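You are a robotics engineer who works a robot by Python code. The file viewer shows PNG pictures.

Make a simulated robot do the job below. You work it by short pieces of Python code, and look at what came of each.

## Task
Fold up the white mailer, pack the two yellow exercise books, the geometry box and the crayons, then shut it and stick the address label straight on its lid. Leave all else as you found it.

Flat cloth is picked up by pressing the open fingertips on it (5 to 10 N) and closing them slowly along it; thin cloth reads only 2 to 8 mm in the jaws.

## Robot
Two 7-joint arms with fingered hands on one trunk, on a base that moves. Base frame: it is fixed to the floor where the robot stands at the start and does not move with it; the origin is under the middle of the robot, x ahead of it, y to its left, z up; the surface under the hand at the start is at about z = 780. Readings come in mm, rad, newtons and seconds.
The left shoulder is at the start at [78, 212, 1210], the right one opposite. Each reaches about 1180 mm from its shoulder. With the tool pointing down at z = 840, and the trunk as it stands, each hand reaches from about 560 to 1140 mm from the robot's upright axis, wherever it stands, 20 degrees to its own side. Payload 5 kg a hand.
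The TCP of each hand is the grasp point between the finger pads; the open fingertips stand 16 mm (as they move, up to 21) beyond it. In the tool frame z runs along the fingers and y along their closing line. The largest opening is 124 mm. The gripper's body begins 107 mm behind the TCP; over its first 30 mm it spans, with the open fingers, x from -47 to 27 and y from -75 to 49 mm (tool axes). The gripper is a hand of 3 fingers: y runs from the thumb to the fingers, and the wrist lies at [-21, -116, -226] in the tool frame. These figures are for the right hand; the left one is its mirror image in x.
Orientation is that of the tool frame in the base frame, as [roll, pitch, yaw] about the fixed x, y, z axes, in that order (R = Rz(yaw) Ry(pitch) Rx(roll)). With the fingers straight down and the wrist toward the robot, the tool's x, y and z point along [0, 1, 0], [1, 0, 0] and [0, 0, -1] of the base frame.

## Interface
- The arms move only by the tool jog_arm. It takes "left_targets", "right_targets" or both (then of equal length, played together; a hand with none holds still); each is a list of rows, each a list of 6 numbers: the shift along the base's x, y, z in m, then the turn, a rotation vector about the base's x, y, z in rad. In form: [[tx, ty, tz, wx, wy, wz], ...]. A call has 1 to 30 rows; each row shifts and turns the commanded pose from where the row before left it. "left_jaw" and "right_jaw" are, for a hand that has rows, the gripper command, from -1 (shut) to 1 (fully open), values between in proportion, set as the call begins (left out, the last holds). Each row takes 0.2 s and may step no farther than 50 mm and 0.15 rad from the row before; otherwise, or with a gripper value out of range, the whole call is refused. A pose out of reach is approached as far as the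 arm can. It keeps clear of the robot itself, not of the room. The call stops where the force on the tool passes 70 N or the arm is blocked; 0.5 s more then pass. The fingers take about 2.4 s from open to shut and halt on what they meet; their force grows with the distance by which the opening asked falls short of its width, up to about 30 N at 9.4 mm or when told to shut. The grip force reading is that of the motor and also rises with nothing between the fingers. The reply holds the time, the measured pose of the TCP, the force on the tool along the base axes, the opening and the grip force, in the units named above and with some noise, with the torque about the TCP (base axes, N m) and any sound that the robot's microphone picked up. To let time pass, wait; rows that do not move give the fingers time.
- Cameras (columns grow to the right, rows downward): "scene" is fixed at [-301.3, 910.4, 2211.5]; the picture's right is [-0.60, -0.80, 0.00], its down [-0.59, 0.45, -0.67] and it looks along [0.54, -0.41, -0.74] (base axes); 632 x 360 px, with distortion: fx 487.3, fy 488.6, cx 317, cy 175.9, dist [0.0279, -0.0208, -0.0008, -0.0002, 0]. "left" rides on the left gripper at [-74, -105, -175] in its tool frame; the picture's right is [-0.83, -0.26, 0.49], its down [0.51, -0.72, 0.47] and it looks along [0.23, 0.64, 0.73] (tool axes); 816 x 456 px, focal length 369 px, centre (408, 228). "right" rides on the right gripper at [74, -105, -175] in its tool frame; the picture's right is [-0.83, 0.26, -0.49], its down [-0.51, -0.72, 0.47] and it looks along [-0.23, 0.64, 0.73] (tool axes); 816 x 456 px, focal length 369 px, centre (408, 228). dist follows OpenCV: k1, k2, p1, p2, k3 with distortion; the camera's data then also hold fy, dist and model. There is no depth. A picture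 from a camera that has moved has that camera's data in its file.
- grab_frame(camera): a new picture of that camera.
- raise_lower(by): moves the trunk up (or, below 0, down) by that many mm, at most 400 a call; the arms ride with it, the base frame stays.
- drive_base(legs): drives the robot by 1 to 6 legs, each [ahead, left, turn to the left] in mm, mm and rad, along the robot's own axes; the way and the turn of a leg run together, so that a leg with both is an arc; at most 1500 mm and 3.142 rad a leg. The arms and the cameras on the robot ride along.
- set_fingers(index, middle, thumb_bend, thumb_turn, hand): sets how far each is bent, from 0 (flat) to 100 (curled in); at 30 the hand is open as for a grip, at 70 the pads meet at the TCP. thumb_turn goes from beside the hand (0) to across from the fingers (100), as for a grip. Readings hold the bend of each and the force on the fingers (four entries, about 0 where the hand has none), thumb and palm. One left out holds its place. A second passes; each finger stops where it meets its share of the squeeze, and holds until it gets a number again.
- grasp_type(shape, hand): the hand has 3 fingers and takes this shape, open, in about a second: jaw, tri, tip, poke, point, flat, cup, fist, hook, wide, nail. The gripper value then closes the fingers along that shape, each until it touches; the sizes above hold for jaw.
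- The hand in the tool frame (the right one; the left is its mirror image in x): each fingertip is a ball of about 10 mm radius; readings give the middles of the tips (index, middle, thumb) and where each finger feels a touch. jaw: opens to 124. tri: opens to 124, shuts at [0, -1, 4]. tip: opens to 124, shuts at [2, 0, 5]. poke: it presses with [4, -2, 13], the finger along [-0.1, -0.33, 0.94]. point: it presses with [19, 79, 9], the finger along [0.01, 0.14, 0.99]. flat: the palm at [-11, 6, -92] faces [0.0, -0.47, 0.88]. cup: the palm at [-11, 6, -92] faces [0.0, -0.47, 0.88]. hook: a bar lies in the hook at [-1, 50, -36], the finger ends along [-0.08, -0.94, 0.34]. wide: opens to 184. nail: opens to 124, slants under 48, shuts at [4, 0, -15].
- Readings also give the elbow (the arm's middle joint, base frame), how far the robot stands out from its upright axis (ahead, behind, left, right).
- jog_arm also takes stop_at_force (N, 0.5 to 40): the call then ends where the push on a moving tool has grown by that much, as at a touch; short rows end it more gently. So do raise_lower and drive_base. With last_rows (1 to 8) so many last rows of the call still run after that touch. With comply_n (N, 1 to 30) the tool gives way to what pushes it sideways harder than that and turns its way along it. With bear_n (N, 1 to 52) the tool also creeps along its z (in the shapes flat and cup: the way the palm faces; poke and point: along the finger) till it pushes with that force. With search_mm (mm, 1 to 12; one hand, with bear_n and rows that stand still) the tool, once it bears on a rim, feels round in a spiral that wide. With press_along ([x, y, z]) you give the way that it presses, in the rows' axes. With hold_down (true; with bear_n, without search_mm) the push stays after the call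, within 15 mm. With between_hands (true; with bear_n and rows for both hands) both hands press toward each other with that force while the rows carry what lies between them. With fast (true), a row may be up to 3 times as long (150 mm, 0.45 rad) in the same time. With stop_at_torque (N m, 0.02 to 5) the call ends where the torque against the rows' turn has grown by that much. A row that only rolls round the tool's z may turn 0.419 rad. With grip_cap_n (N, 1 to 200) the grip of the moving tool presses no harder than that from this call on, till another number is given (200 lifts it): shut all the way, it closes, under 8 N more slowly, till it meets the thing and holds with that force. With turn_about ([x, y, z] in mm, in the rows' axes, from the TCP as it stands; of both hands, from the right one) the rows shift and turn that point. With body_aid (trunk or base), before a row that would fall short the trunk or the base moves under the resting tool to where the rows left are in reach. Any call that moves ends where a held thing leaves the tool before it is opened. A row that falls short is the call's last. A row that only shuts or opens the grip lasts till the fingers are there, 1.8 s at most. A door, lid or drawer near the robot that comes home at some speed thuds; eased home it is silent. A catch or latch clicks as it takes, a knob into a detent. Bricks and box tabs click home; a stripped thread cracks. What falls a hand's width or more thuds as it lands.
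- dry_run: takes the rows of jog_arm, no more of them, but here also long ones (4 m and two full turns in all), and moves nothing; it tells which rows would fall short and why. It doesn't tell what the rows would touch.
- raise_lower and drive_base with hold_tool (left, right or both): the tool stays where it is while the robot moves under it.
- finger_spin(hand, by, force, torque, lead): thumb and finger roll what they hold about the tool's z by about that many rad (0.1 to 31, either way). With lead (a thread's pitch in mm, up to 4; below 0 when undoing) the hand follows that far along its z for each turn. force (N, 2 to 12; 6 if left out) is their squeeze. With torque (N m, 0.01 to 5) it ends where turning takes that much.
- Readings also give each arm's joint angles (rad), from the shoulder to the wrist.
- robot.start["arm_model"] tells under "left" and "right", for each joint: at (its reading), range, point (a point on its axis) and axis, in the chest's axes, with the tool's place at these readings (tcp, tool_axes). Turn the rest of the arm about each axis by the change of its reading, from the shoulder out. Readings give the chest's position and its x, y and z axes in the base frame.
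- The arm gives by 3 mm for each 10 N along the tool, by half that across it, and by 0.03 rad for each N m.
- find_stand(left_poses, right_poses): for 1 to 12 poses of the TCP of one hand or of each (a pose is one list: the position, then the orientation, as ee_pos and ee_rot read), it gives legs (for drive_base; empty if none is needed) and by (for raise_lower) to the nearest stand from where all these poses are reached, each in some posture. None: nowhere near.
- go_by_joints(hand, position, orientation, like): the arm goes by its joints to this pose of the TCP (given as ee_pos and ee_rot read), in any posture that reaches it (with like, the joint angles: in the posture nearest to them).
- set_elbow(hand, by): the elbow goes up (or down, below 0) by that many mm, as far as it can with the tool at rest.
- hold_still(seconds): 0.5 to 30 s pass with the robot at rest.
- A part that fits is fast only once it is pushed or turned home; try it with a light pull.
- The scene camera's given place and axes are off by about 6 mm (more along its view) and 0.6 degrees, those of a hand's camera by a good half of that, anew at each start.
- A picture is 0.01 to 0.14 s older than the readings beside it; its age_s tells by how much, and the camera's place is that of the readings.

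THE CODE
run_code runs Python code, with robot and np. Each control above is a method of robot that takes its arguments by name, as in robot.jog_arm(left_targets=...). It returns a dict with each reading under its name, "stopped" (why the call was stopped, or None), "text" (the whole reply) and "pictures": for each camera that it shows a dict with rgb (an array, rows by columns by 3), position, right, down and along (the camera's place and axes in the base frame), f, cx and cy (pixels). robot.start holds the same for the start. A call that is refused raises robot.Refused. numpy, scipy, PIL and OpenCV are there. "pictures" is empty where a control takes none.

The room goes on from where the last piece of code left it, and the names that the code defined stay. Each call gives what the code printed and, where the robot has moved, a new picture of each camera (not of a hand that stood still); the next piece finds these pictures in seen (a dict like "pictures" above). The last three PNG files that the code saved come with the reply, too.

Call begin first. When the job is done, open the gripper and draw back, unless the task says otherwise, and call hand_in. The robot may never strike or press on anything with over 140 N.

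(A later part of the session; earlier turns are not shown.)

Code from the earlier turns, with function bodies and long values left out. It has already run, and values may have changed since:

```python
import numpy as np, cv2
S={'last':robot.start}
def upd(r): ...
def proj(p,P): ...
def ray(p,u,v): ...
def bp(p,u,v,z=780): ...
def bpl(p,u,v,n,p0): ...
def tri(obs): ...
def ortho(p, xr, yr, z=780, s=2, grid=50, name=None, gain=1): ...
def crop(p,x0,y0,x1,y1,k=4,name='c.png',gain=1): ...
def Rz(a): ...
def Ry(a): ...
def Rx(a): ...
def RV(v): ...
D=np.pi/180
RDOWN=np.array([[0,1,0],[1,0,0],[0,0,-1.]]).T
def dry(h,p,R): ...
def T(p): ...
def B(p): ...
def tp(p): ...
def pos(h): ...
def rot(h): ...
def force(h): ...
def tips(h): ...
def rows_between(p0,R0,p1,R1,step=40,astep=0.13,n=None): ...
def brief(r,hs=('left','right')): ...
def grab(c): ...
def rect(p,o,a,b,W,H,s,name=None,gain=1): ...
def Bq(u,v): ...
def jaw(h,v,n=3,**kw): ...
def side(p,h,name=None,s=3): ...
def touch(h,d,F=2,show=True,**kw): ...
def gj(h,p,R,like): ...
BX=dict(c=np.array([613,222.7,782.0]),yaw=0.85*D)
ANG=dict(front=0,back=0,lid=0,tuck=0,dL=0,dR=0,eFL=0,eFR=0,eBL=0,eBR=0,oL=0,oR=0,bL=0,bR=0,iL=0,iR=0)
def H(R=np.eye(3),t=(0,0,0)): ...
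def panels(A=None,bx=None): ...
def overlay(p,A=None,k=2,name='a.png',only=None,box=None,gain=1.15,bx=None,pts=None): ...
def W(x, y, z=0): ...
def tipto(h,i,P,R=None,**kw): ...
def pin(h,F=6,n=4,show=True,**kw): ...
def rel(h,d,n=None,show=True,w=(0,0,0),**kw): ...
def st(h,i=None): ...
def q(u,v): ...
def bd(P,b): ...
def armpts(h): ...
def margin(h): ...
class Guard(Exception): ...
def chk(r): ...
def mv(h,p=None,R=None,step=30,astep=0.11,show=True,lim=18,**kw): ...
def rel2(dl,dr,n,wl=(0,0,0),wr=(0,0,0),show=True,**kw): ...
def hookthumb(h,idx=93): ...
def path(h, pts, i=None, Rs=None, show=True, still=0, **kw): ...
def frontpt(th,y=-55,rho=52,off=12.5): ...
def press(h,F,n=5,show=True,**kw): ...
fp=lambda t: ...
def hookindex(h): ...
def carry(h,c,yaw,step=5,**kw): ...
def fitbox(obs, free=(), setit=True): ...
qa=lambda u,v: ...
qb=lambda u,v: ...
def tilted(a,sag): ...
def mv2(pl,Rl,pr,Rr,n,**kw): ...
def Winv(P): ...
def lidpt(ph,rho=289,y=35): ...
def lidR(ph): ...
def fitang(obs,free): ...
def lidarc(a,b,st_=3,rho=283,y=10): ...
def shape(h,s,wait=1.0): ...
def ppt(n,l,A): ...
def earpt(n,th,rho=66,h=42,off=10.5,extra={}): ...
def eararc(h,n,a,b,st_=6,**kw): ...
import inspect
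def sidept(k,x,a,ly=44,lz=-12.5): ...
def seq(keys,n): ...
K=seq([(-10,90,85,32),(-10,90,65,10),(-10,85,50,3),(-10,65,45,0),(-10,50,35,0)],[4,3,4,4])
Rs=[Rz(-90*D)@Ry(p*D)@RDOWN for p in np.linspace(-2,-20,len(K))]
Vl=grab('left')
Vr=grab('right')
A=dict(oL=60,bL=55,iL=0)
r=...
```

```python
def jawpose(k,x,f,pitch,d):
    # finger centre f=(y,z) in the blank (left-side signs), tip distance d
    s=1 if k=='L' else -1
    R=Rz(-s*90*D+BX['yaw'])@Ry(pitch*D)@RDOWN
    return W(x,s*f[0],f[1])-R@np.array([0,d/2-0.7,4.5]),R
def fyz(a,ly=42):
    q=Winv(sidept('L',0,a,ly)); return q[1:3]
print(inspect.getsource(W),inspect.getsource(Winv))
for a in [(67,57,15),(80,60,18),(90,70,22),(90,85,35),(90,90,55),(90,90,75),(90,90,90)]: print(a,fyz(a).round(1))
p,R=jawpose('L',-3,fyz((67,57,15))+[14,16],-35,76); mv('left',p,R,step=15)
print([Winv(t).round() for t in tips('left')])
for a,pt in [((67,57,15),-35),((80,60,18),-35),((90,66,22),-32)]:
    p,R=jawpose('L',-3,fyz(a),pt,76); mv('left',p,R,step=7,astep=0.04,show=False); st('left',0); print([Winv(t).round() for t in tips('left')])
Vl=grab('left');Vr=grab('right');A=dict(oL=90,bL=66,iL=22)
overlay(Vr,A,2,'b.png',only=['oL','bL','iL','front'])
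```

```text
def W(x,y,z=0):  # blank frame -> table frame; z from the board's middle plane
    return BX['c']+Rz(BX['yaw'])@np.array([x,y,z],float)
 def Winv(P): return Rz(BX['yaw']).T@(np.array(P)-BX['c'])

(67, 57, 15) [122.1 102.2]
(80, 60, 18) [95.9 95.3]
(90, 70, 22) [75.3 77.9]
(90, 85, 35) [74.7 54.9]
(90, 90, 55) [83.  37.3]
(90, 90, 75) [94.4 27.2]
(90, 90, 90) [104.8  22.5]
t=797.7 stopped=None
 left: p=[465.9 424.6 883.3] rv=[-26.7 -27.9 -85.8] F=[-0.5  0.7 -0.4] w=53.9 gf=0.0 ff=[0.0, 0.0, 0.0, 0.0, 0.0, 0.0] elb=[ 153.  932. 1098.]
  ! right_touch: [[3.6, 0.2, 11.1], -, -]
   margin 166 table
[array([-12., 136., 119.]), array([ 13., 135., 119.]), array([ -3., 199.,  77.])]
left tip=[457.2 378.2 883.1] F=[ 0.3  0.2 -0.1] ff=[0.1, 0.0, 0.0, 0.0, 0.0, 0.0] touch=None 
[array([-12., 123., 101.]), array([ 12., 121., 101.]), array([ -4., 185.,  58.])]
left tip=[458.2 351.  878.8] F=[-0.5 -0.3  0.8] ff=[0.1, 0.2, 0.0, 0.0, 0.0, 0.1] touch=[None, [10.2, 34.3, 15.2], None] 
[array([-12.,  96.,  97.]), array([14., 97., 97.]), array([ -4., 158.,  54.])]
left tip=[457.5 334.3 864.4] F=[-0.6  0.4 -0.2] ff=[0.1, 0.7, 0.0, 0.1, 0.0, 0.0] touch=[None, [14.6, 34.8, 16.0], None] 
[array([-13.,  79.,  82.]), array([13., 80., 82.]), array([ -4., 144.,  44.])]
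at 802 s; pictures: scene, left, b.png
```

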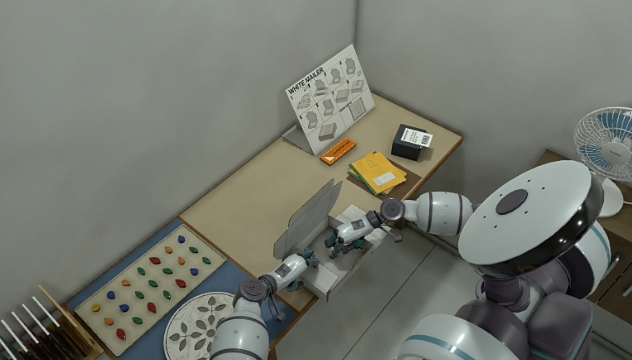

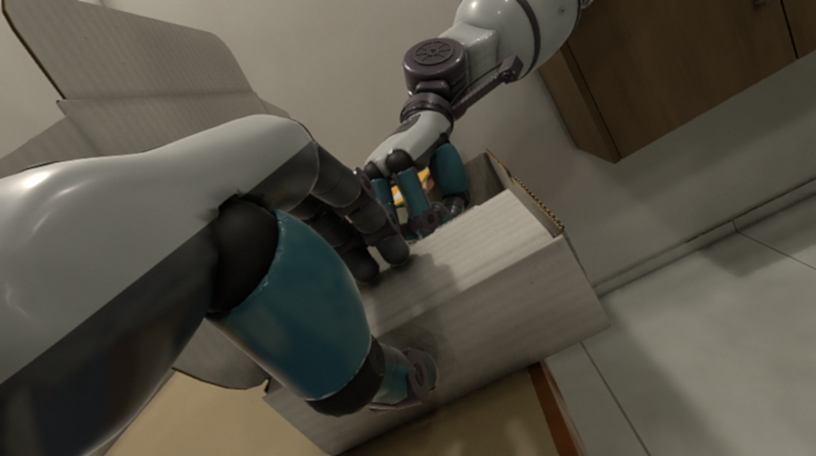

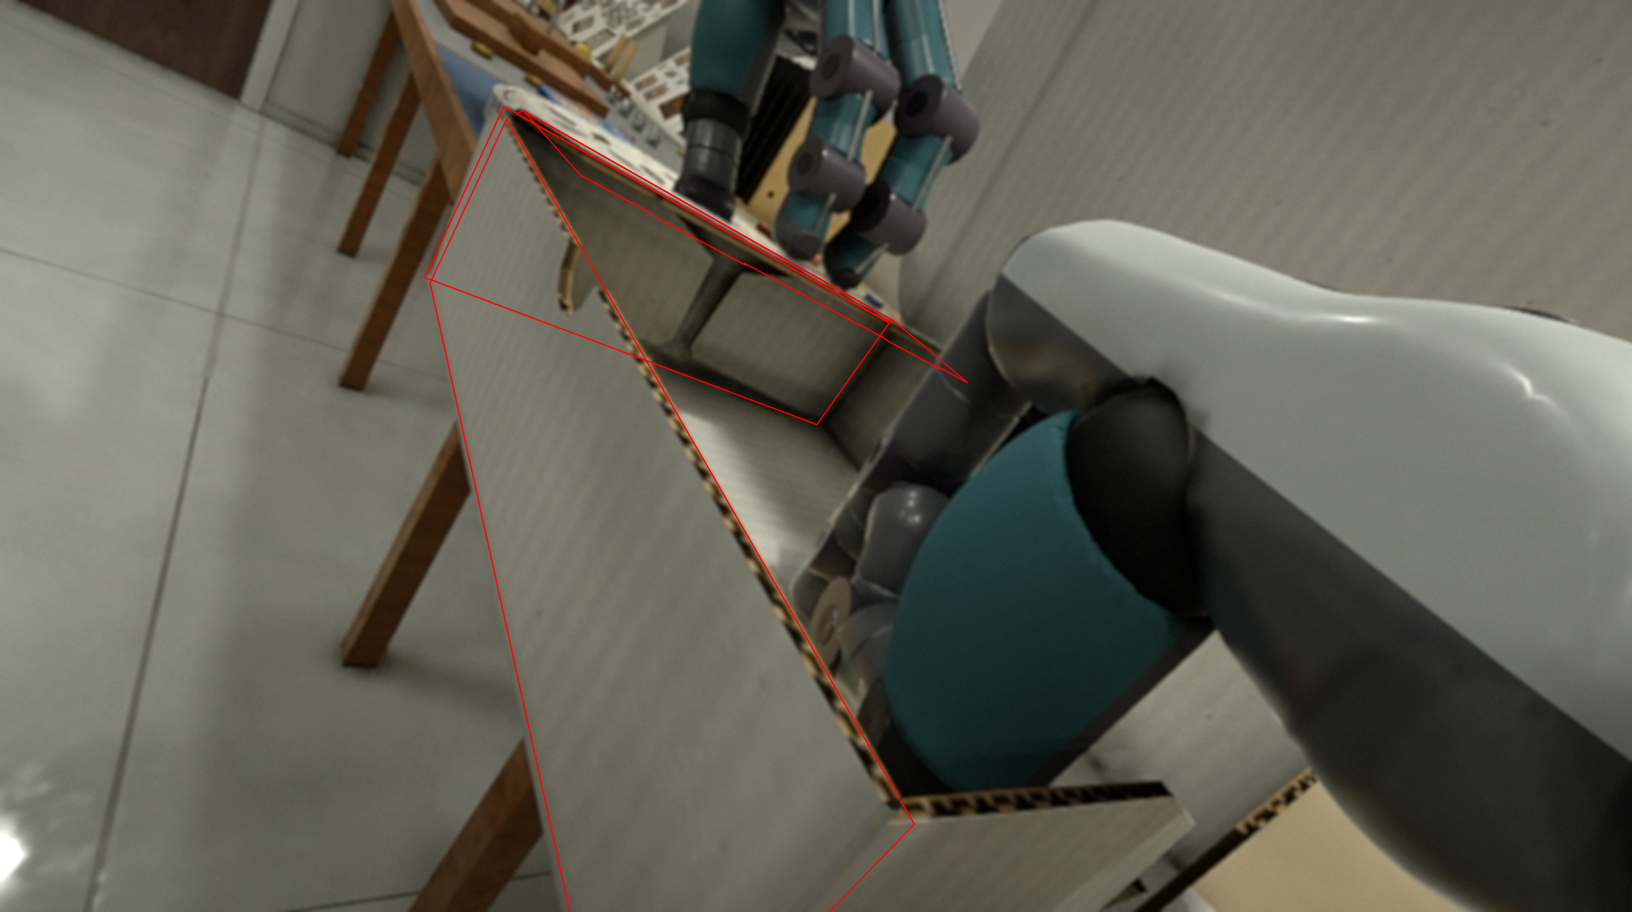

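```python
def rollstep(k,h,x,a,pt,ty=137.5,ly=42,n=4,**kw):
    f=fyz(a,ly); d=(ty-f[0])/np.cos(pt*D); v=float(np.clip((d-82)/62,-1,1))
    p,R=jawpose(k,x,f,pt,d)
    rows=rows_between(pos(h),rot(h),p,R,n=n)+[[0.]*6]*1
    r=upd(robot.jog_arm(**{h+'_targets':rows,h+'_jaw':v},**kw)); st(h,0); print('   ',a,'d',round(d),[Winv(t).round() for t in tips(h)],'w',r[h+'_grip_width'])
    return r
for a,pt in [((90,78,27),-22),((90,85,35),-14),((90,90,45),-8),((90,90,58),-4)]:
    rollstep('L','left',-3,a,pt,grip_cap_n=15)
Vl=grab('left');Vr=grab('right');A=dict(oL=90,bL=90,iL=58)
overlay(Vr,A,2,'b.png',only=['oL','bL','iL','front'])
```

```text
left tip=[459.1 329.2 849.4] F=[-0.4  0.8  2.6] ff=[0.0, 1.7, 0.0, 0.0, 1.0, 0.0] touch=[None, [17.5, 30.1, 14.9], [-0.4, -22.8, 6.7]] 
    (90, 78, 27) d 69 [array([-11.,  74.,  67.]), array([13., 74., 67.]), array([ -1., 135.,  44.])] w 45.0
left tip=[458.2 328.  835.5] F=[ 0.9 -0.6  2.2] ff=[0.1, 2.0, 0.0, 0.0, 0.1, 0.1] touch=[None, [17.8, 29.9, 15.3], None] 
    (90, 85, 35) d 65 [array([-12.,  73.,  53.]), array([13., 73., 54.]), array([ -2., 137.,  38.])] w 44.1
left tip=[458.5 333.9 826.2] F=[ 0.9 -1.9  2.7] ff=[1.3, 2.1, 0.0, 0.0, 0.2, 0.1] touch=[[-9.2, 22.2, 10.5], [21.8, 27.4, 16.0], None] 
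    (90, 90, 45) d 59 [array([-12.,  79.,  44.]), array([14., 78., 44.]), array([ -3., 134.,  38.])] w 40.1
left tip=[459.3 335.6 826.5] F=[-0.4 -1.9  0.9] ff=[2.2, 1.5, 0.1, 0.1, 1.9, 0.1] touch=[[-8.5, 20.6, 10.0], [21.7, 26.3, 14.9], [-0.5, -17.1, 3.7]] stopped in row 2 (left hand): the held thing left the tool; the commanded pose is now the measured one
    (90, 90, 58) d 53 [array([-11.,  80.,  44.]), array([14., 78., 46.]), array([ -3., 134.,  38.])] w 38.2
at 806 s; pictures: scene, left, b.png
```

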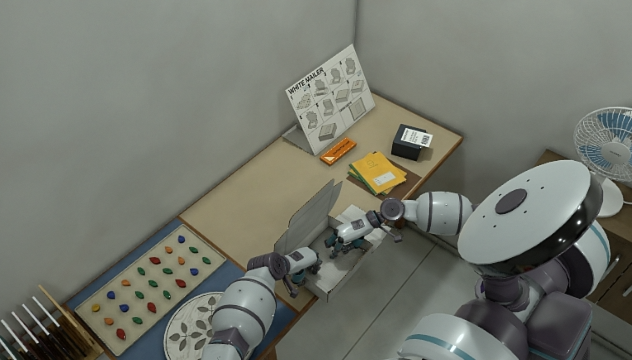

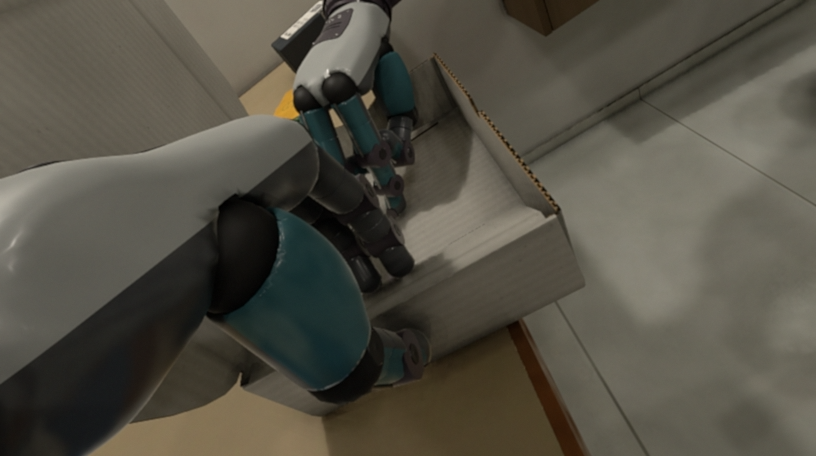

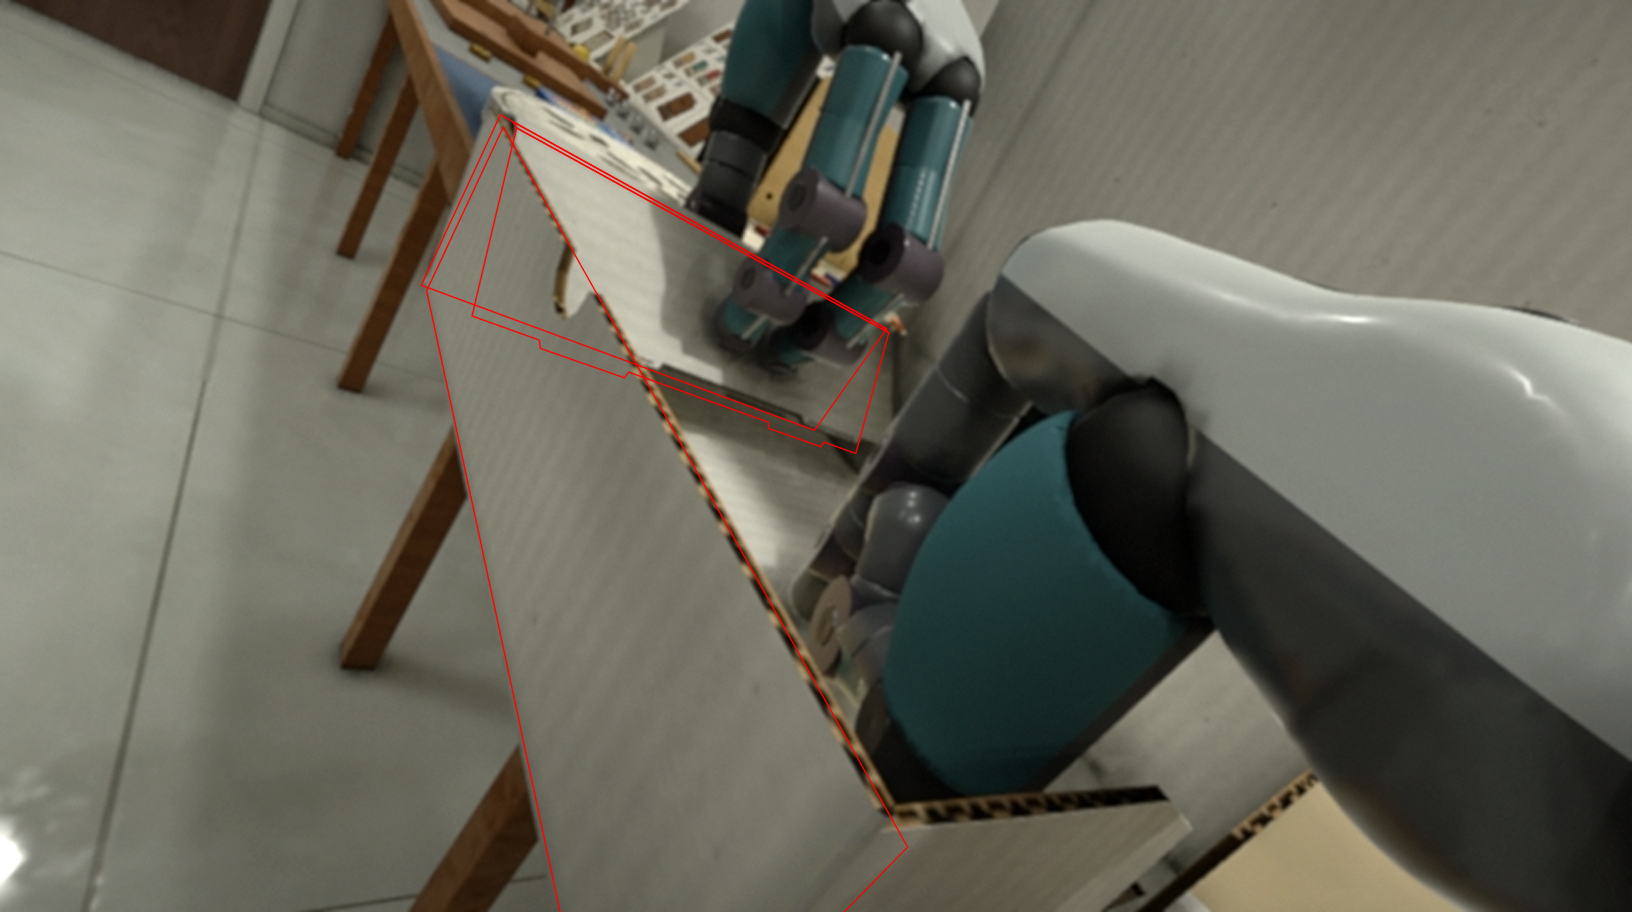

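```python
for a,pt in [((90,90,56),-5),((90,90,66),-2),((90,90,76),0)]:
    for t in range(3):
        r=rollstep('L','left',-3,a,pt,ty=136.5)
        if not r['stopped']: break
Vl=grab('left');Vr=grab('right');A=dict(oL=90,bL=90,iL=76)
overlay(Vr,A,2,'b.png',only=['oL','bL','iL','front'])
```

```text
left tip=[458.4 339.  819.7] F=[-0.6 -1.8  4.5] ff=[3.9, 0.4, 0.0, 0.0, 0.2, 0.0] touch=[[-8.9, 19.6, 8.6], [15.3, 19.7, 9.4], None] 
    (90, 90, 56) d 53 [array([-12.,  84.,  38.]), array([13., 82., 37.]), array([ -4., 135.,  34.])] w 36.3
left tip=[458.9 342.4 815.8] F=[-1.2 -1.3  2.3] ff=[3.1, 0.6, 0.1, 0.1, 0.4, 0.0] touch=[[-8.4, 19.2, 9.0], [15.9, 21.0, 10.7], [0.0, -13.9, 2.4]] stopped in row 4 (left hand): the held thing left the tool; the commanded pose is now the measured one
    (90, 90, 66) d 48 [array([-11.,  87.,  34.]), array([15., 85., 34.]), array([ -3., 136.,  33.])] w 34.7
left tip=[461.1 346.3 812.9] F=[-1.2 -0.7  2.9] ff=[3.1, 0.6, 0.0, 0.1, 2.9, 0.0] touch=[[-7.5, 15.1, 8.2], [16.6, 15.1, 7.9], [-0.3, -12.1, 3.8]] 
    (90, 90, 66) d 48 [array([-9., 91., 31.]), array([15., 90., 33.]), array([ -2., 134.,  31.])] w 27.9
left tip=[458.  348.9 811. ] F=[ 2.6 -1.4  7.4] ff=[5.4, 1.8, 0.0, 0.0, 4.6, 0.0] touch=[[-9.1, 13.8, 6.6], [16.3, 12.4, 7.3], [1.1, -9.1, 2.9]] 
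    (90, 90, 76) d 41 [array([-12.,  94.,  29.]), array([13., 94., 30.]), array([ -2., 132.,  32.])] w 23.2
at 812 s; pictures: scene, left, b.png
```

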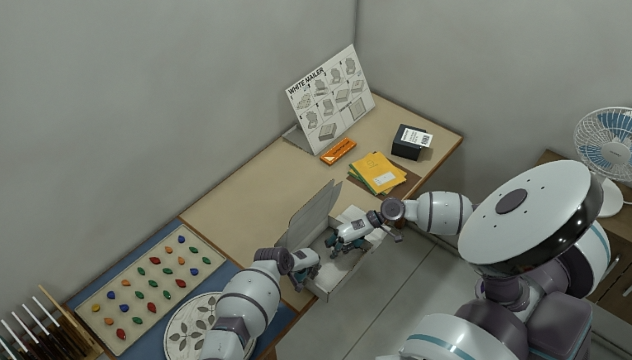

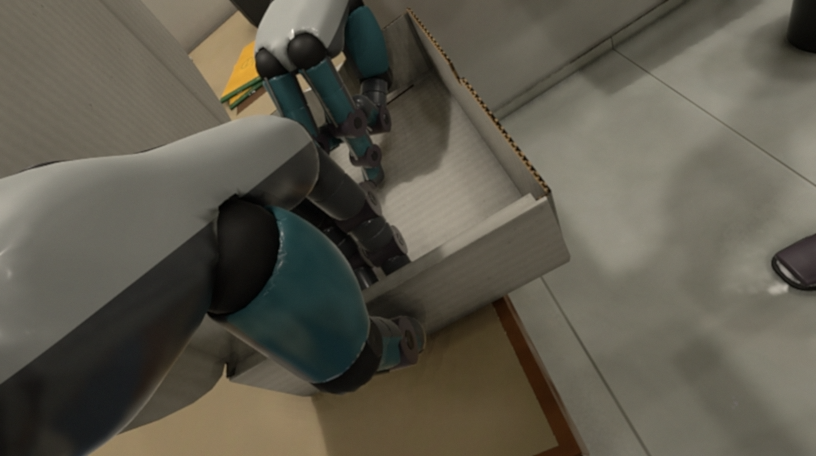

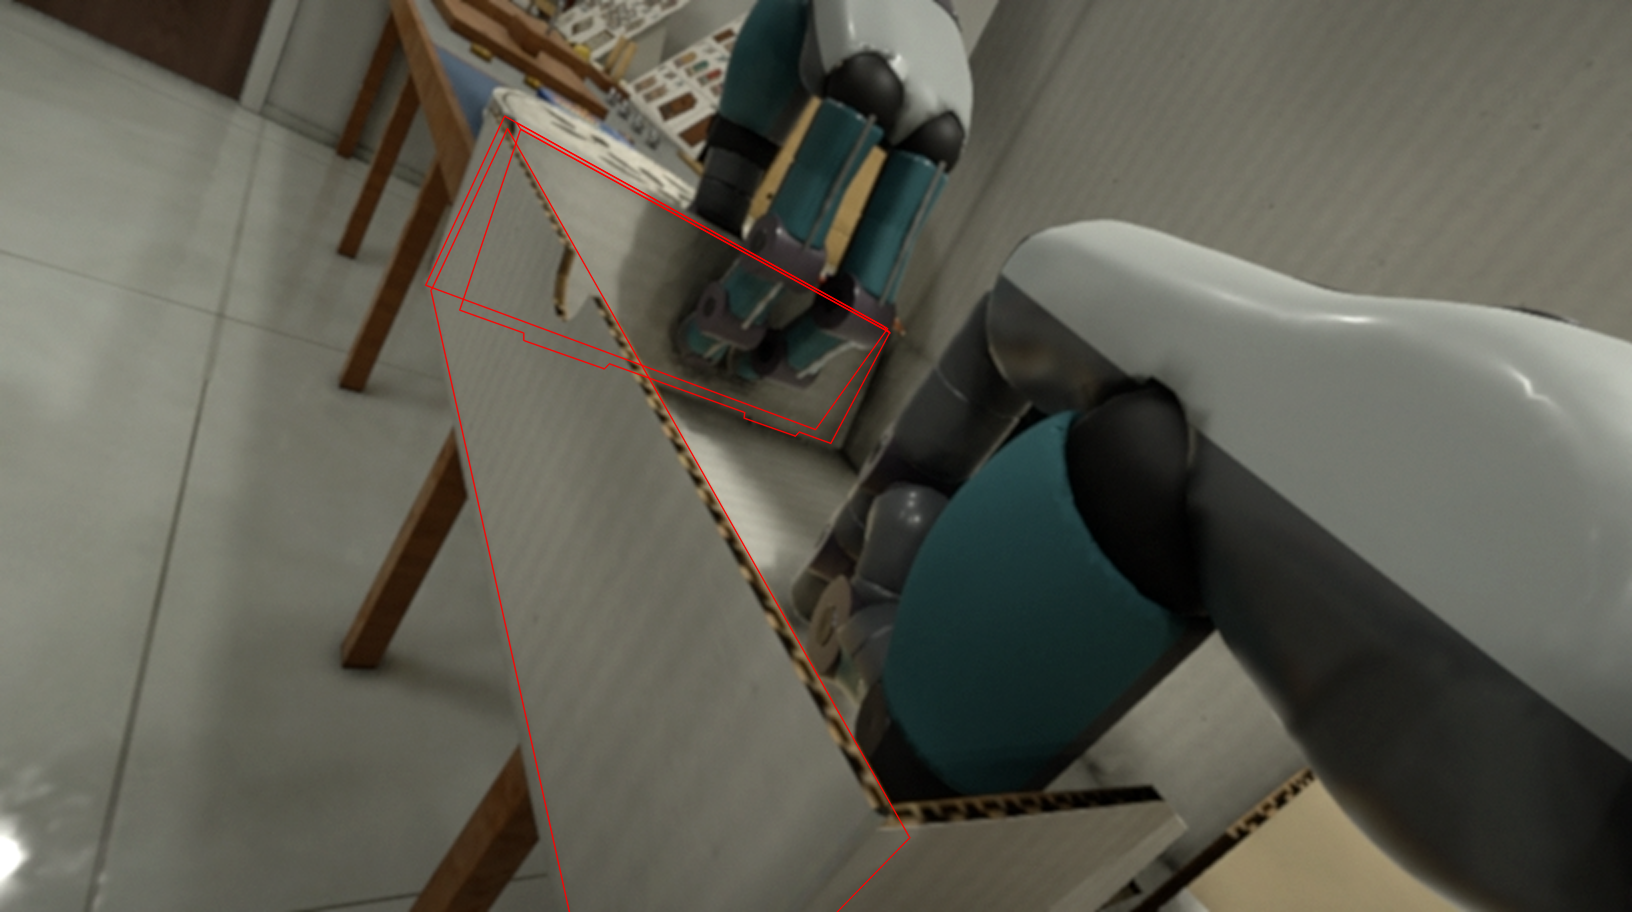

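```python
def squeeze(h,d,v,n=3,**kw):
    rows=[[float(a) for a in list(B(np.array(d,float))/n/1000)+[0,0,0]]]*n+[[0.]*6]*2
    r=upd(robot.jog_arm(**{h+'_targets':rows,h+'_jaw':v},**kw)); st(h,0); print('   ',[Winv(t).round() for t in tips(h)],'w',r[h+'_grip_width'],'gf',r[h+'_grasp_force']); return r
r=squeeze('left',(0,3,-3),-0.8)
r=squeeze('left',(0,2,-1),-1.0)
print(r['text'])
Vr=grab('right');A=dict(oL=90,bL=90,iL=90)
overlay(Vr,A,2,'b.png',only=['oL','bL','iL','front'])
```

```text
left tip=[456.9 351.6 810. ] F=[ 2.9 -4.7 10.4] ff=[13.3, 4.9, 0.0, 0.0, 12.1, 0.0] touch=[[-9.2, 13.1, 6.9], [15.6, 13.0, 7.2], [-0.2, -10.2, 1.8]] 
    [array([-13.,  96.,  28.]), array([12., 95., 30.]), array([ -4., 133.,  31.])] w 21.9 gf 15.5
left tip=[457.1 350.9 810. ] F=[ 1.7 -6.  13.6] ff=[15.0, 5.6, 0.1, 0.0, 11.9, 0.0] touch=[[-9.0, 14.3, 7.3], [16.1, 12.1, 7.6], [-0.2, -9.0, 2.4]] 
    [array([-13.,  96.,  28.]), array([12., 95., 29.]), array([ -4., 133.,  31.])] w 21.7 gf 15.3
time: 814.3
left_ee_pos: [373.1, 464.2, 815.3]
left_ee_rot: [3.137, -0.001, 0.234]
left_contact_force: [3.0, -5.5, 13.6]
left_mean force: [2.59, -5.65, 14.24]
left_ft_torque: [-0.21, 0.01, 0.04]
left_grip_width: 21.7
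left_grasp_force: 15.3
left_shape: jaw
left_bend: [64.0, 64.0, 63.0, 100.0]
left_finger forces: [15.0, 5.6, 0.1, 0.0, 11.9, 0.0]
left_fingertips: [[-9.3, 19.6, 5.4], [15.9, 19.8, 4.0], [-0.2, -18.2, 2.0]]
left_touch: [[-9.0, 14.3, 7.3], [16.1, 12.1, 7.6], [-0.2, -9.0, 2.4]]
left_joint angles: [1.621, 0.71, -1.749, 1.787, 1.635, -0.689, -0.635]
left_elbow: [87.0, 895.5, 1184.7]
right_ee_pos: [404.7, 322.4, 792.8]
right_ee_rot: [2.616, 0.0, 2.837]
right_contact_force: [0.3, 0.4, 1.7]
right_mean force: [0.02, 0.44, 1.13]
right_ft_torque: [0.03, -0.01, 0.02]
right_grip_width: 0.0
right_grasp_force: 0.0
right_shape: poke
right_bend: [69.0, 93.0, 100.0, 100.0]
right_finger forces: [1.2, 0.0, 0.0, 0.0, 0.0, 0.1]
right_fingertips: [[4.1, 3.2, 5.0], [-12.8, -4.2, -57.3], [8.9, -4.5, -49.6]]
right_touch: [[4.2, -1.6, 12.5], -, -]
right_joint angles: [0.496, 0.817, -0.534, 1.868, 1.628, -0.578, -0.969]
right_elbow: [36.3, -184.7, 974.2]
left joints allow a turn about the tool's z of: [2.793, -3.142]
trunk travel left (down, up): [-494.0, 69.0]
robot x, y, heading: [-211.1, 322.1, 0.222]
stands out: [686.0, 260.0, 581.0, 646.0]
chest position: [-177.7, 327.9, 1312.9]
chest axes: [[0.915, 0.2047, -0.3477], [-0.2181, 0.9759, 0.0005], [0.3394, 0.0754, 0.9376]]
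stops so far: 2
at 814 s; pictures: scene, b.png
```

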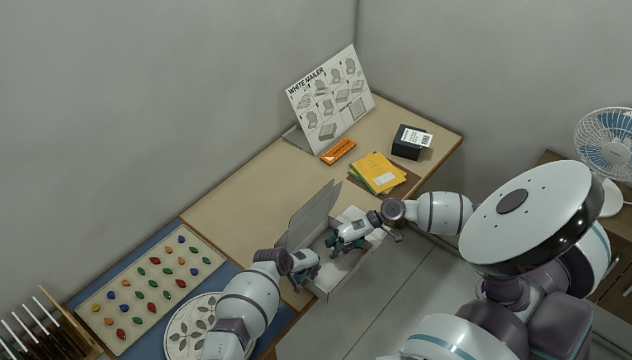

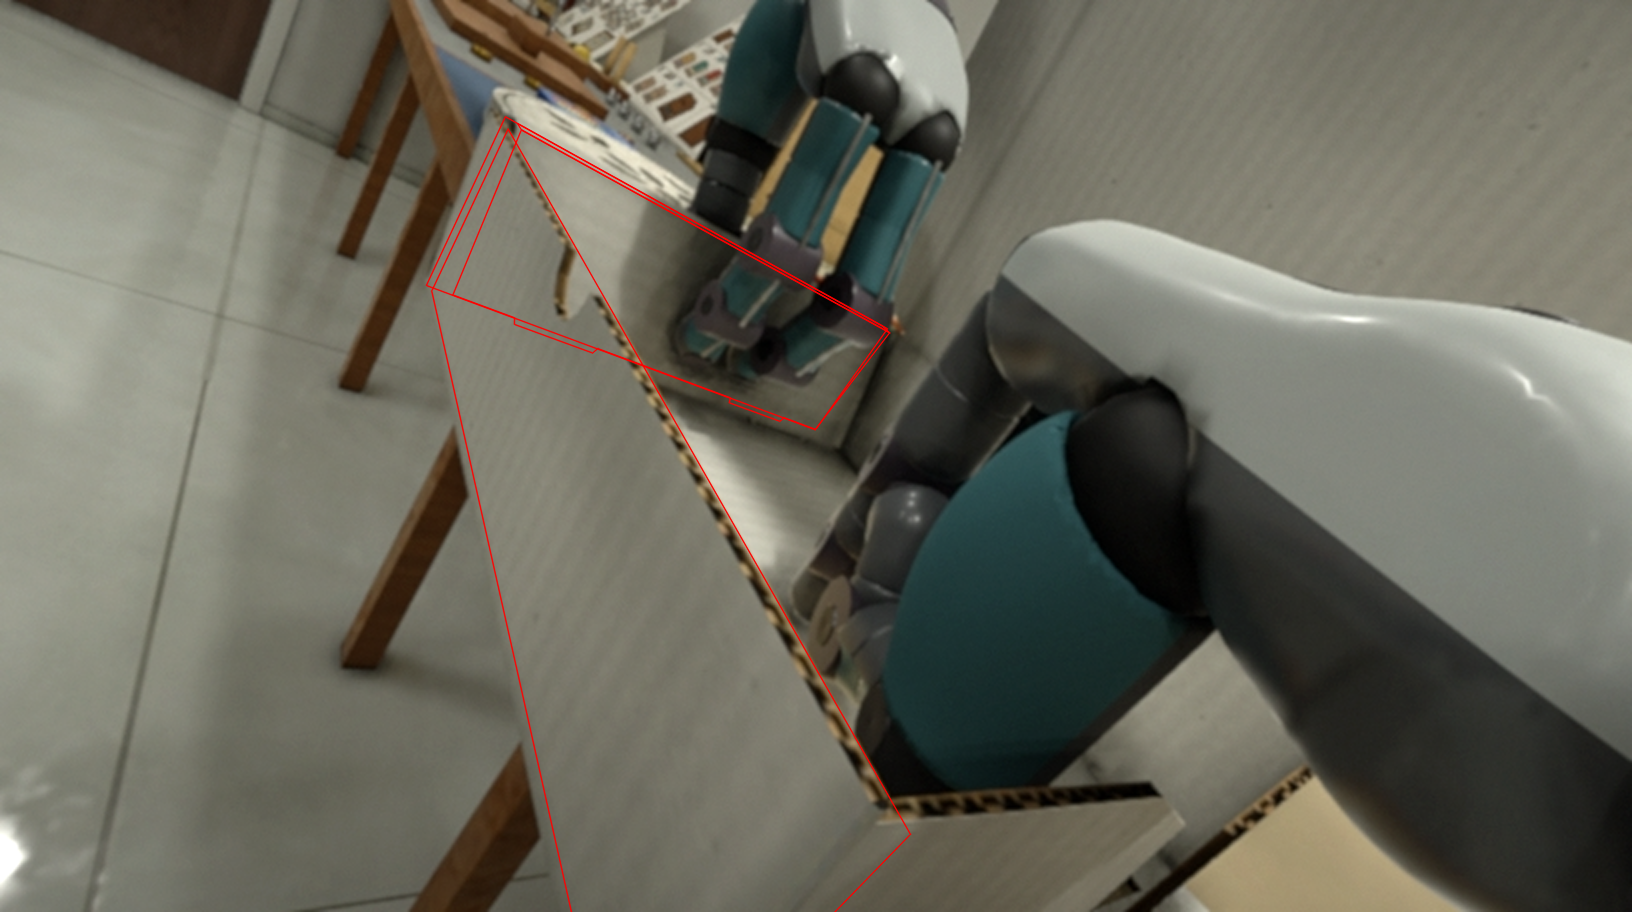

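```python
r=squeeze('left',(0,-1,3),-1.0); brief(r)
r=squeeze('left',(0,0,1.5),-1.0,grip_cap_n=30); brief(r)
Vr=grab('right');crop(Vr,220,30,500,260,5,'b.png',1.3)
```

```text
left tip=[456.8 351.8 810.7] F=[ 0.8 -5.6  8.4] ff=[12.7, 4.5, 0.0, 0.0, 11.3, 0.0] touch=[[-9.0, 12.9, 6.8], [16.0, 12.4, 6.9], [-1.2, -9.3, 2.1]] 
    [array([-13.,  97.,  29.]), array([12., 96., 30.]), array([ -4., 134.,  32.])] w 21.6 gf 14.9
t=815.4 stopped=None
 left: p=[465.8 371.5 816. ] rv=[ -0.1  -0.1 -89.3] F=[ 0.8 -5.6  8.4] w=21.6 gf=14.9 ff=[12.7, 4.5, 0.0, 0.0, 11.3, 0.0] elb=[ 285.  854. 1186.]
 right: p=[466.6 225.2 792.7] rv=[ 15.7 -27.3  58.5] F=[-0.3  1.   1.6] w=0.0 gf=0.0 ff=[1.5, 0.0, 0.0, 0.1, 0.0, 0.0] elb=[  -5. -188.  974.]
  ! left_touch: [[-9.0, 12.9, 6.8], [16.0, 12.4, 6.9], [-1.2, -9.3, 2.1]]
  ! right_touch: [[4.8, -1.4, 12.2], -, -]
left tip=[458.  355.2 811.6] F=[ 0.8 -2.1  5.4] ff=[18.4, 7.9, 0.0, 0.0, 24.8, 0.1] touch=[[-8.1, 11.9, 6.1], [17.4, 12.1, 7.0], [-0.2, -8.9, 1.4]] 
    [array([-12., 100.,  30.]), array([12., 99., 30.]), array([ -3., 136.,  32.])] w 18.3 gf 30.5
t=816.5 stopped=None
 left: p=[465.7 373.4 815.4] rv=[  0.1  -0.1 -89.5] F=[ 0.8 -2.1  5.4] w=18.3 gf=30.5 ff=[18.4, 7.9, 0.0, 0.0, 24.8, 0.1] elb=[ 285.  854. 1186.]
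 right: p=[466.5 226.4 795. ] rv=[ 15.7 -27.3  58.5] F=[-0.7  0.1  1.2] w=0.0 gf=0.0 ff=[1.5, 0.0, 0.0, 0.1, 0.0, 0.0] elb=[  -5. -188.  974.]
  ! left_touch: [[-8.1, 11.9, 6.1], [17.4, 12.1, 7.0], [-0.2, -8.9, 1.4]]
  ! right_touch: [[4.0, -1.0, 12.0], -, -]
at 817 s; pictures: scene, b.png
```

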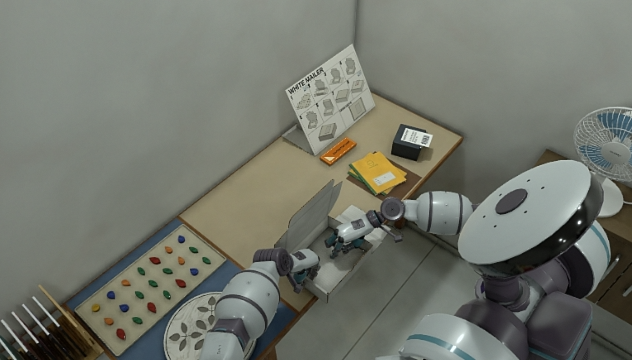

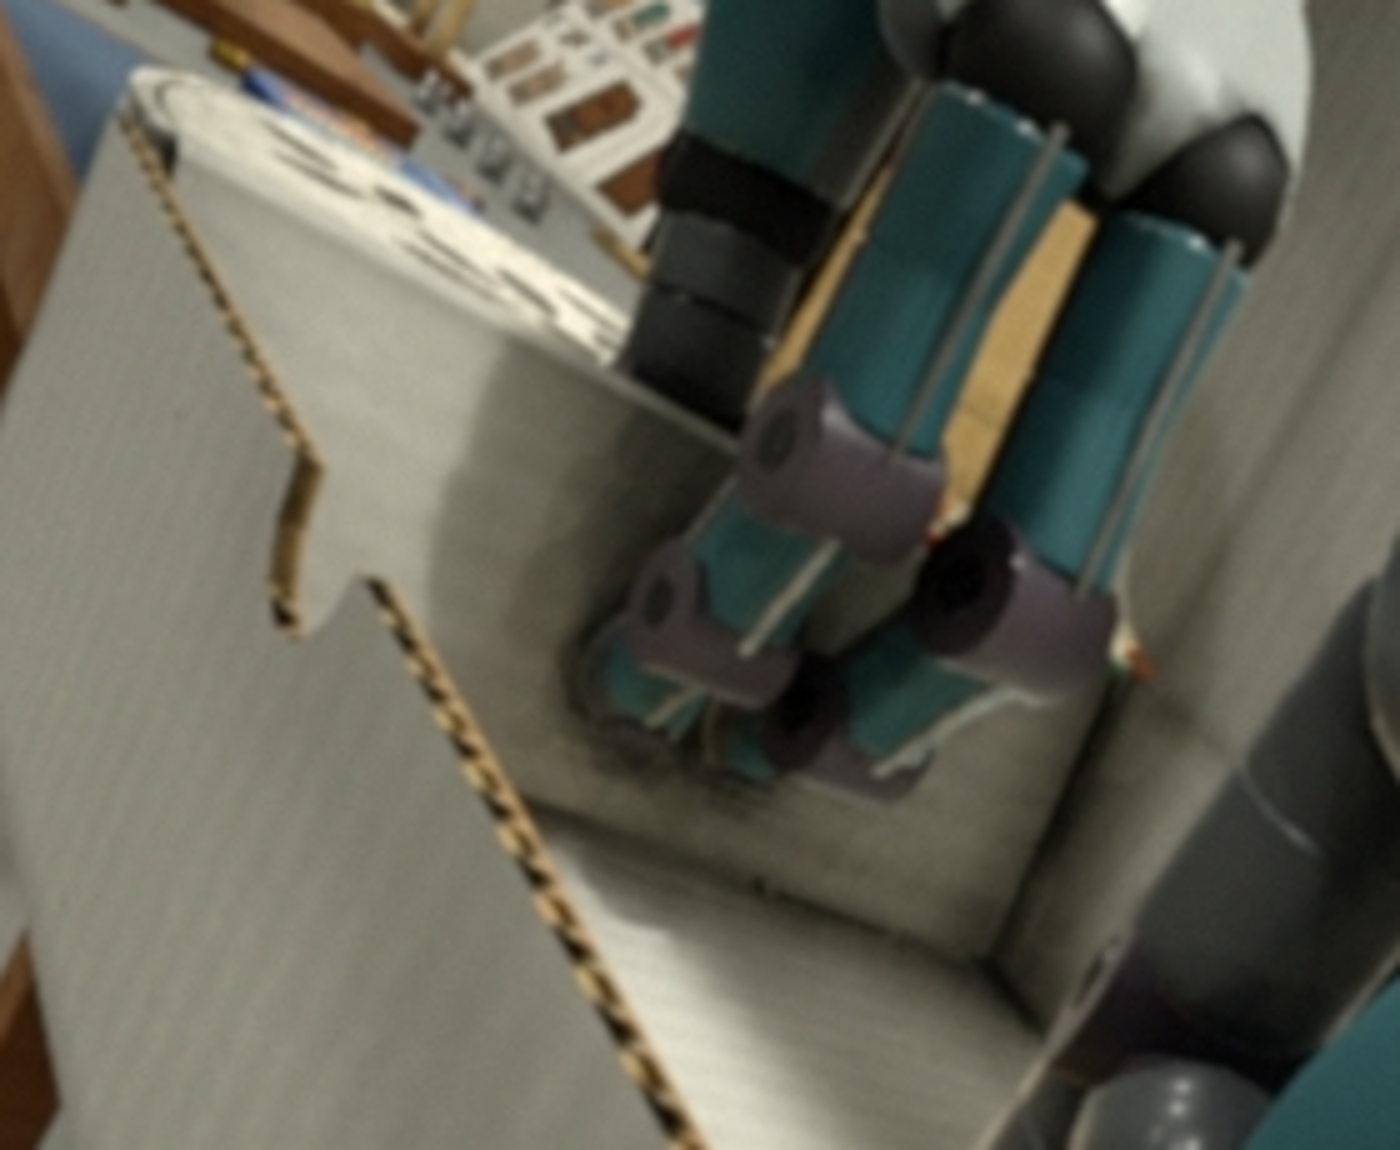

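```python
Vl=grab('left');crop(Vl,400,120,620,320,6,'a.png',1.4)
overlay(Vl,dict(oL=90,bL=90,iL=76),6,'b.png',only=['oL','bL','iL','front'],box=(400,120,620,320),gain=1.4)
```

```text
at 817 s; pictures: a.png, b.png
```

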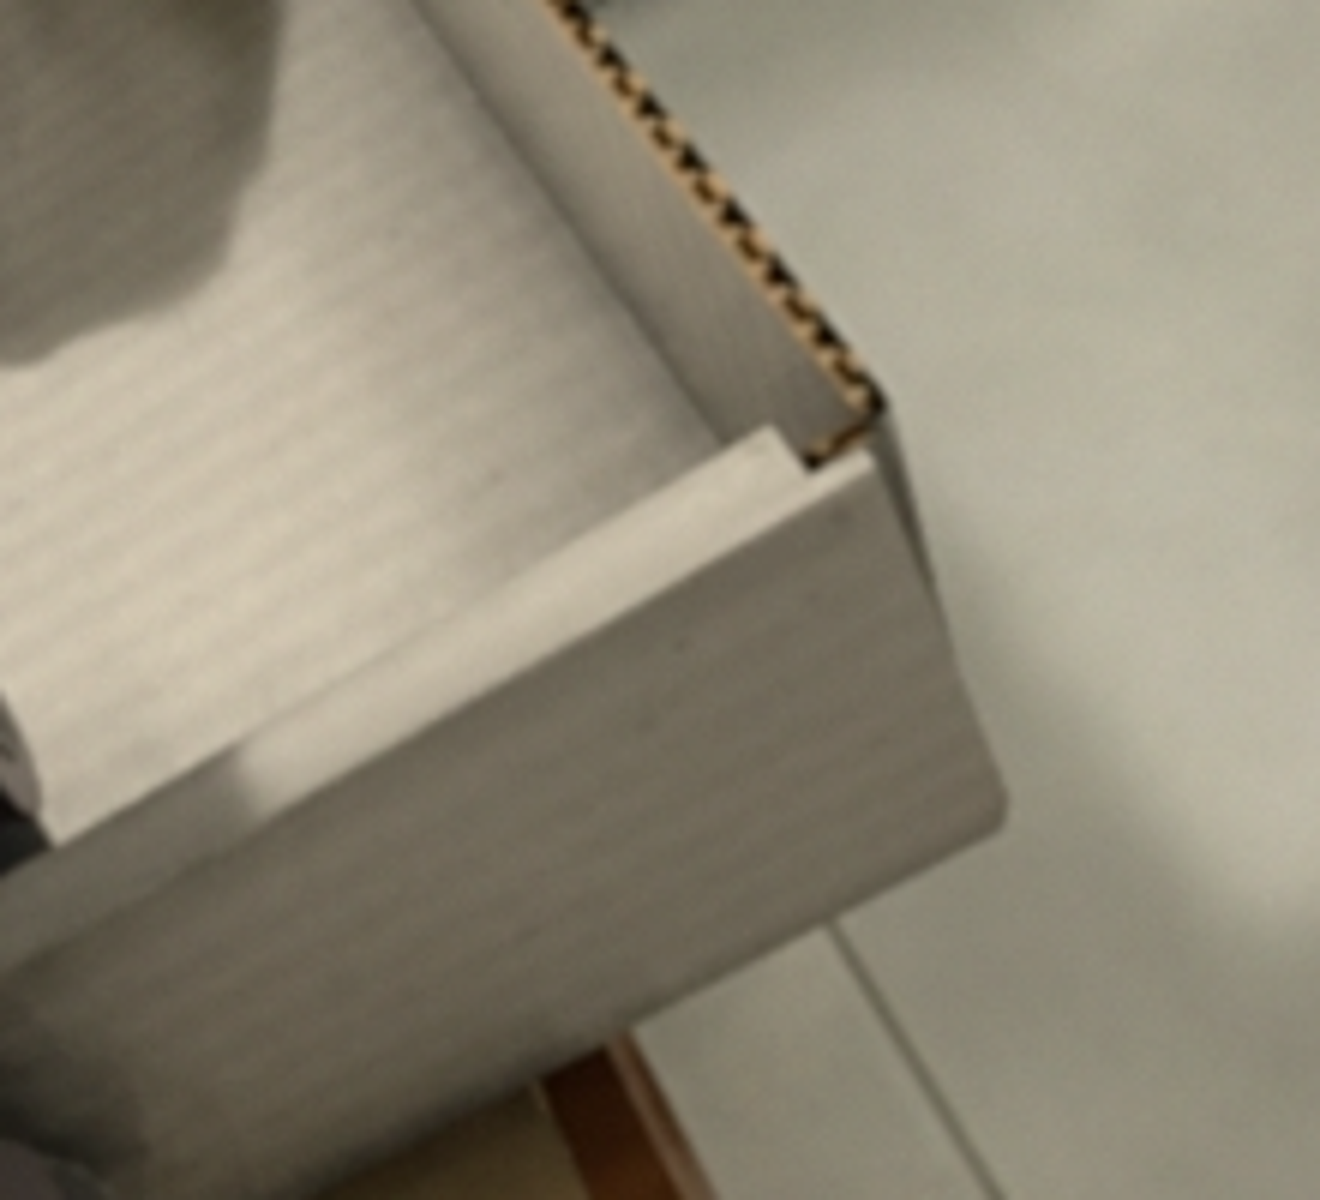

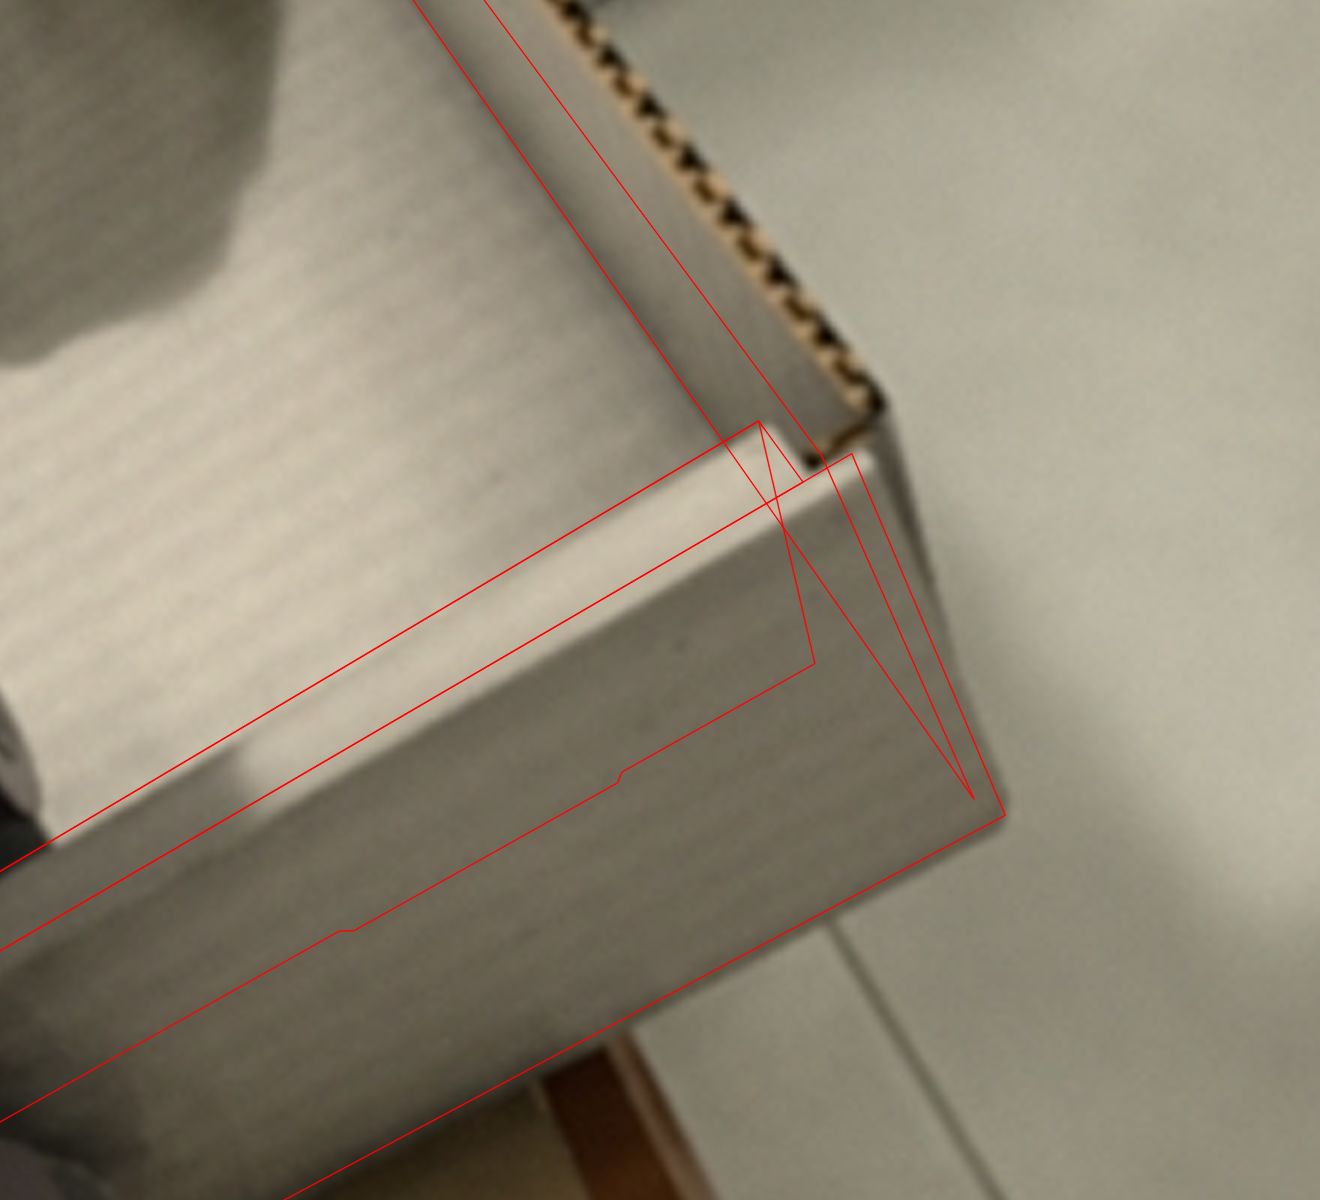

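```python
r=squeeze('left',(0,-1,0),-1.0,grip_cap_n=5); 
r=press('right',14)
st('left'); print([Winv(t).round() for t in tips('left')])
for i in range(3):
    r=squeeze('left',(0,0,-4),-1.0,n=3)
brief(r)
```

```text
left tip=[457.  353.2 810.2] F=[ 0.2 -1.1  7.8] ff=[5.8, 1.3, 0.1, 0.1, 4.9, 0.1] touch=[[-8.8, 10.4, 7.1], [15.1, 10.9, 7.0], [-0.3, -9.2, 3.2]] 
    [array([-13.,  98.,  28.]), array([12., 96., 28.]), array([ -3., 134.,  30.])] w 19.0 gf 5.3
t=819.1 stopped=None
 right: p=[466.6 225.4 791.4] rv=[ 15.9 -27.6  58.3] F=[-1.5 -1.1 13.9] w=0.0 gf=0.1 ff=[13.2, 0.1, 0.0, 0.0, 0.0, 0.1] elb=[  -7. -189.  969.]
  ! left_touch: [[-8.8, 11.5, 7.4], [15.7, 10.9, 7.6], [0.1, -9.8, 2.9]]
  ! right_touch: [[3.3, 1.2, 10.0], -, -]
left tip=[465.7 389.8 811.9] F=[ 2.4 -1.5  6.9] ff=[6.1, 0.6, 0.0, 0.0, 4.1, 0.1] touch=[[-8.8, 11.5, 7.4], [15.7, 10.9, 7.6], [0.1, -9.8, 2.9]] 
[array([-13.,  98.,  28.]), array([11., 96., 28.]), array([ -4., 134.,  30.])]
left tip=[457.5 354.3 809.6] F=[ 1.5 -1.9 11.3] ff=[8.2, 0.9, 0.1, 0.0, 4.4, 0.1] touch=[[-9.4, 12.5, 7.7], [15.7, 12.0, 7.4], [-0.1, -11.3, 1.7]] 
    [array([-12.,  99.,  28.]), array([12., 97., 28.]), array([ -3., 136.,  29.])] w 20.0 gf 5.1
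left tip=[457.6 352.8 806.6] F=[ 0.2 -2.1 14.2] ff=[9.0, 1.4, 0.0, 0.0, 5.2, 0.0] touch=[[-9.2, 11.8, 7.3], [16.2, 11.9, 7.8], [-1.2, -11.2, 3.3]] 
    [array([-12.,  98.,  25.]), array([12., 97., 24.]), array([ -5., 136.,  27.])] w 20.1 gf 5.1
left tip=[457.5 350.9 804.5] F=[ 1.4 -3.4 14.9] ff=[10.1, 2.0, 0.2, 0.0, 5.2, 0.1] touch=[[-8.1, 13.6, 6.5], [16.7, 12.6, 7.1], [-1.3, -11.4, 3.2]] 
    [array([-13.,  96.,  23.]), array([12., 95., 22.]), array([ -5., 134.,  24.])] w 20.6 gf 4.8
t=822.5 stopped=None
 left: p=[466.1 369.8 809.2] rv=[  0.1  -0.2 -89.3] F=[ 1.4 -3.4 14.9] w=20.6 gf=4.8 ff=[10.1, 2.0, 0.2, 0.0, 5.2, 0.1] elb=[ 283.  852. 1180.]
 right: p=[466.6 225.5 791.5] rv=[ 15.8 -27.6  58.4] F=[-1.  -1.5 12.3] w=0.0 gf=0.0 ff=[12.5, 0.0, 0.0, 0.0, 0.0, 0.1] elb=[  -7. -189.  969.]
  ! left_touch: [[-8.1, 13.6, 6.5], [16.7, 12.6, 7.1], [-1.3, -11.4, 3.2]]
  ! right_touch: [[4.5, 1.2, 11.3], -, -]
at 823 s; pictures: scene, left
```

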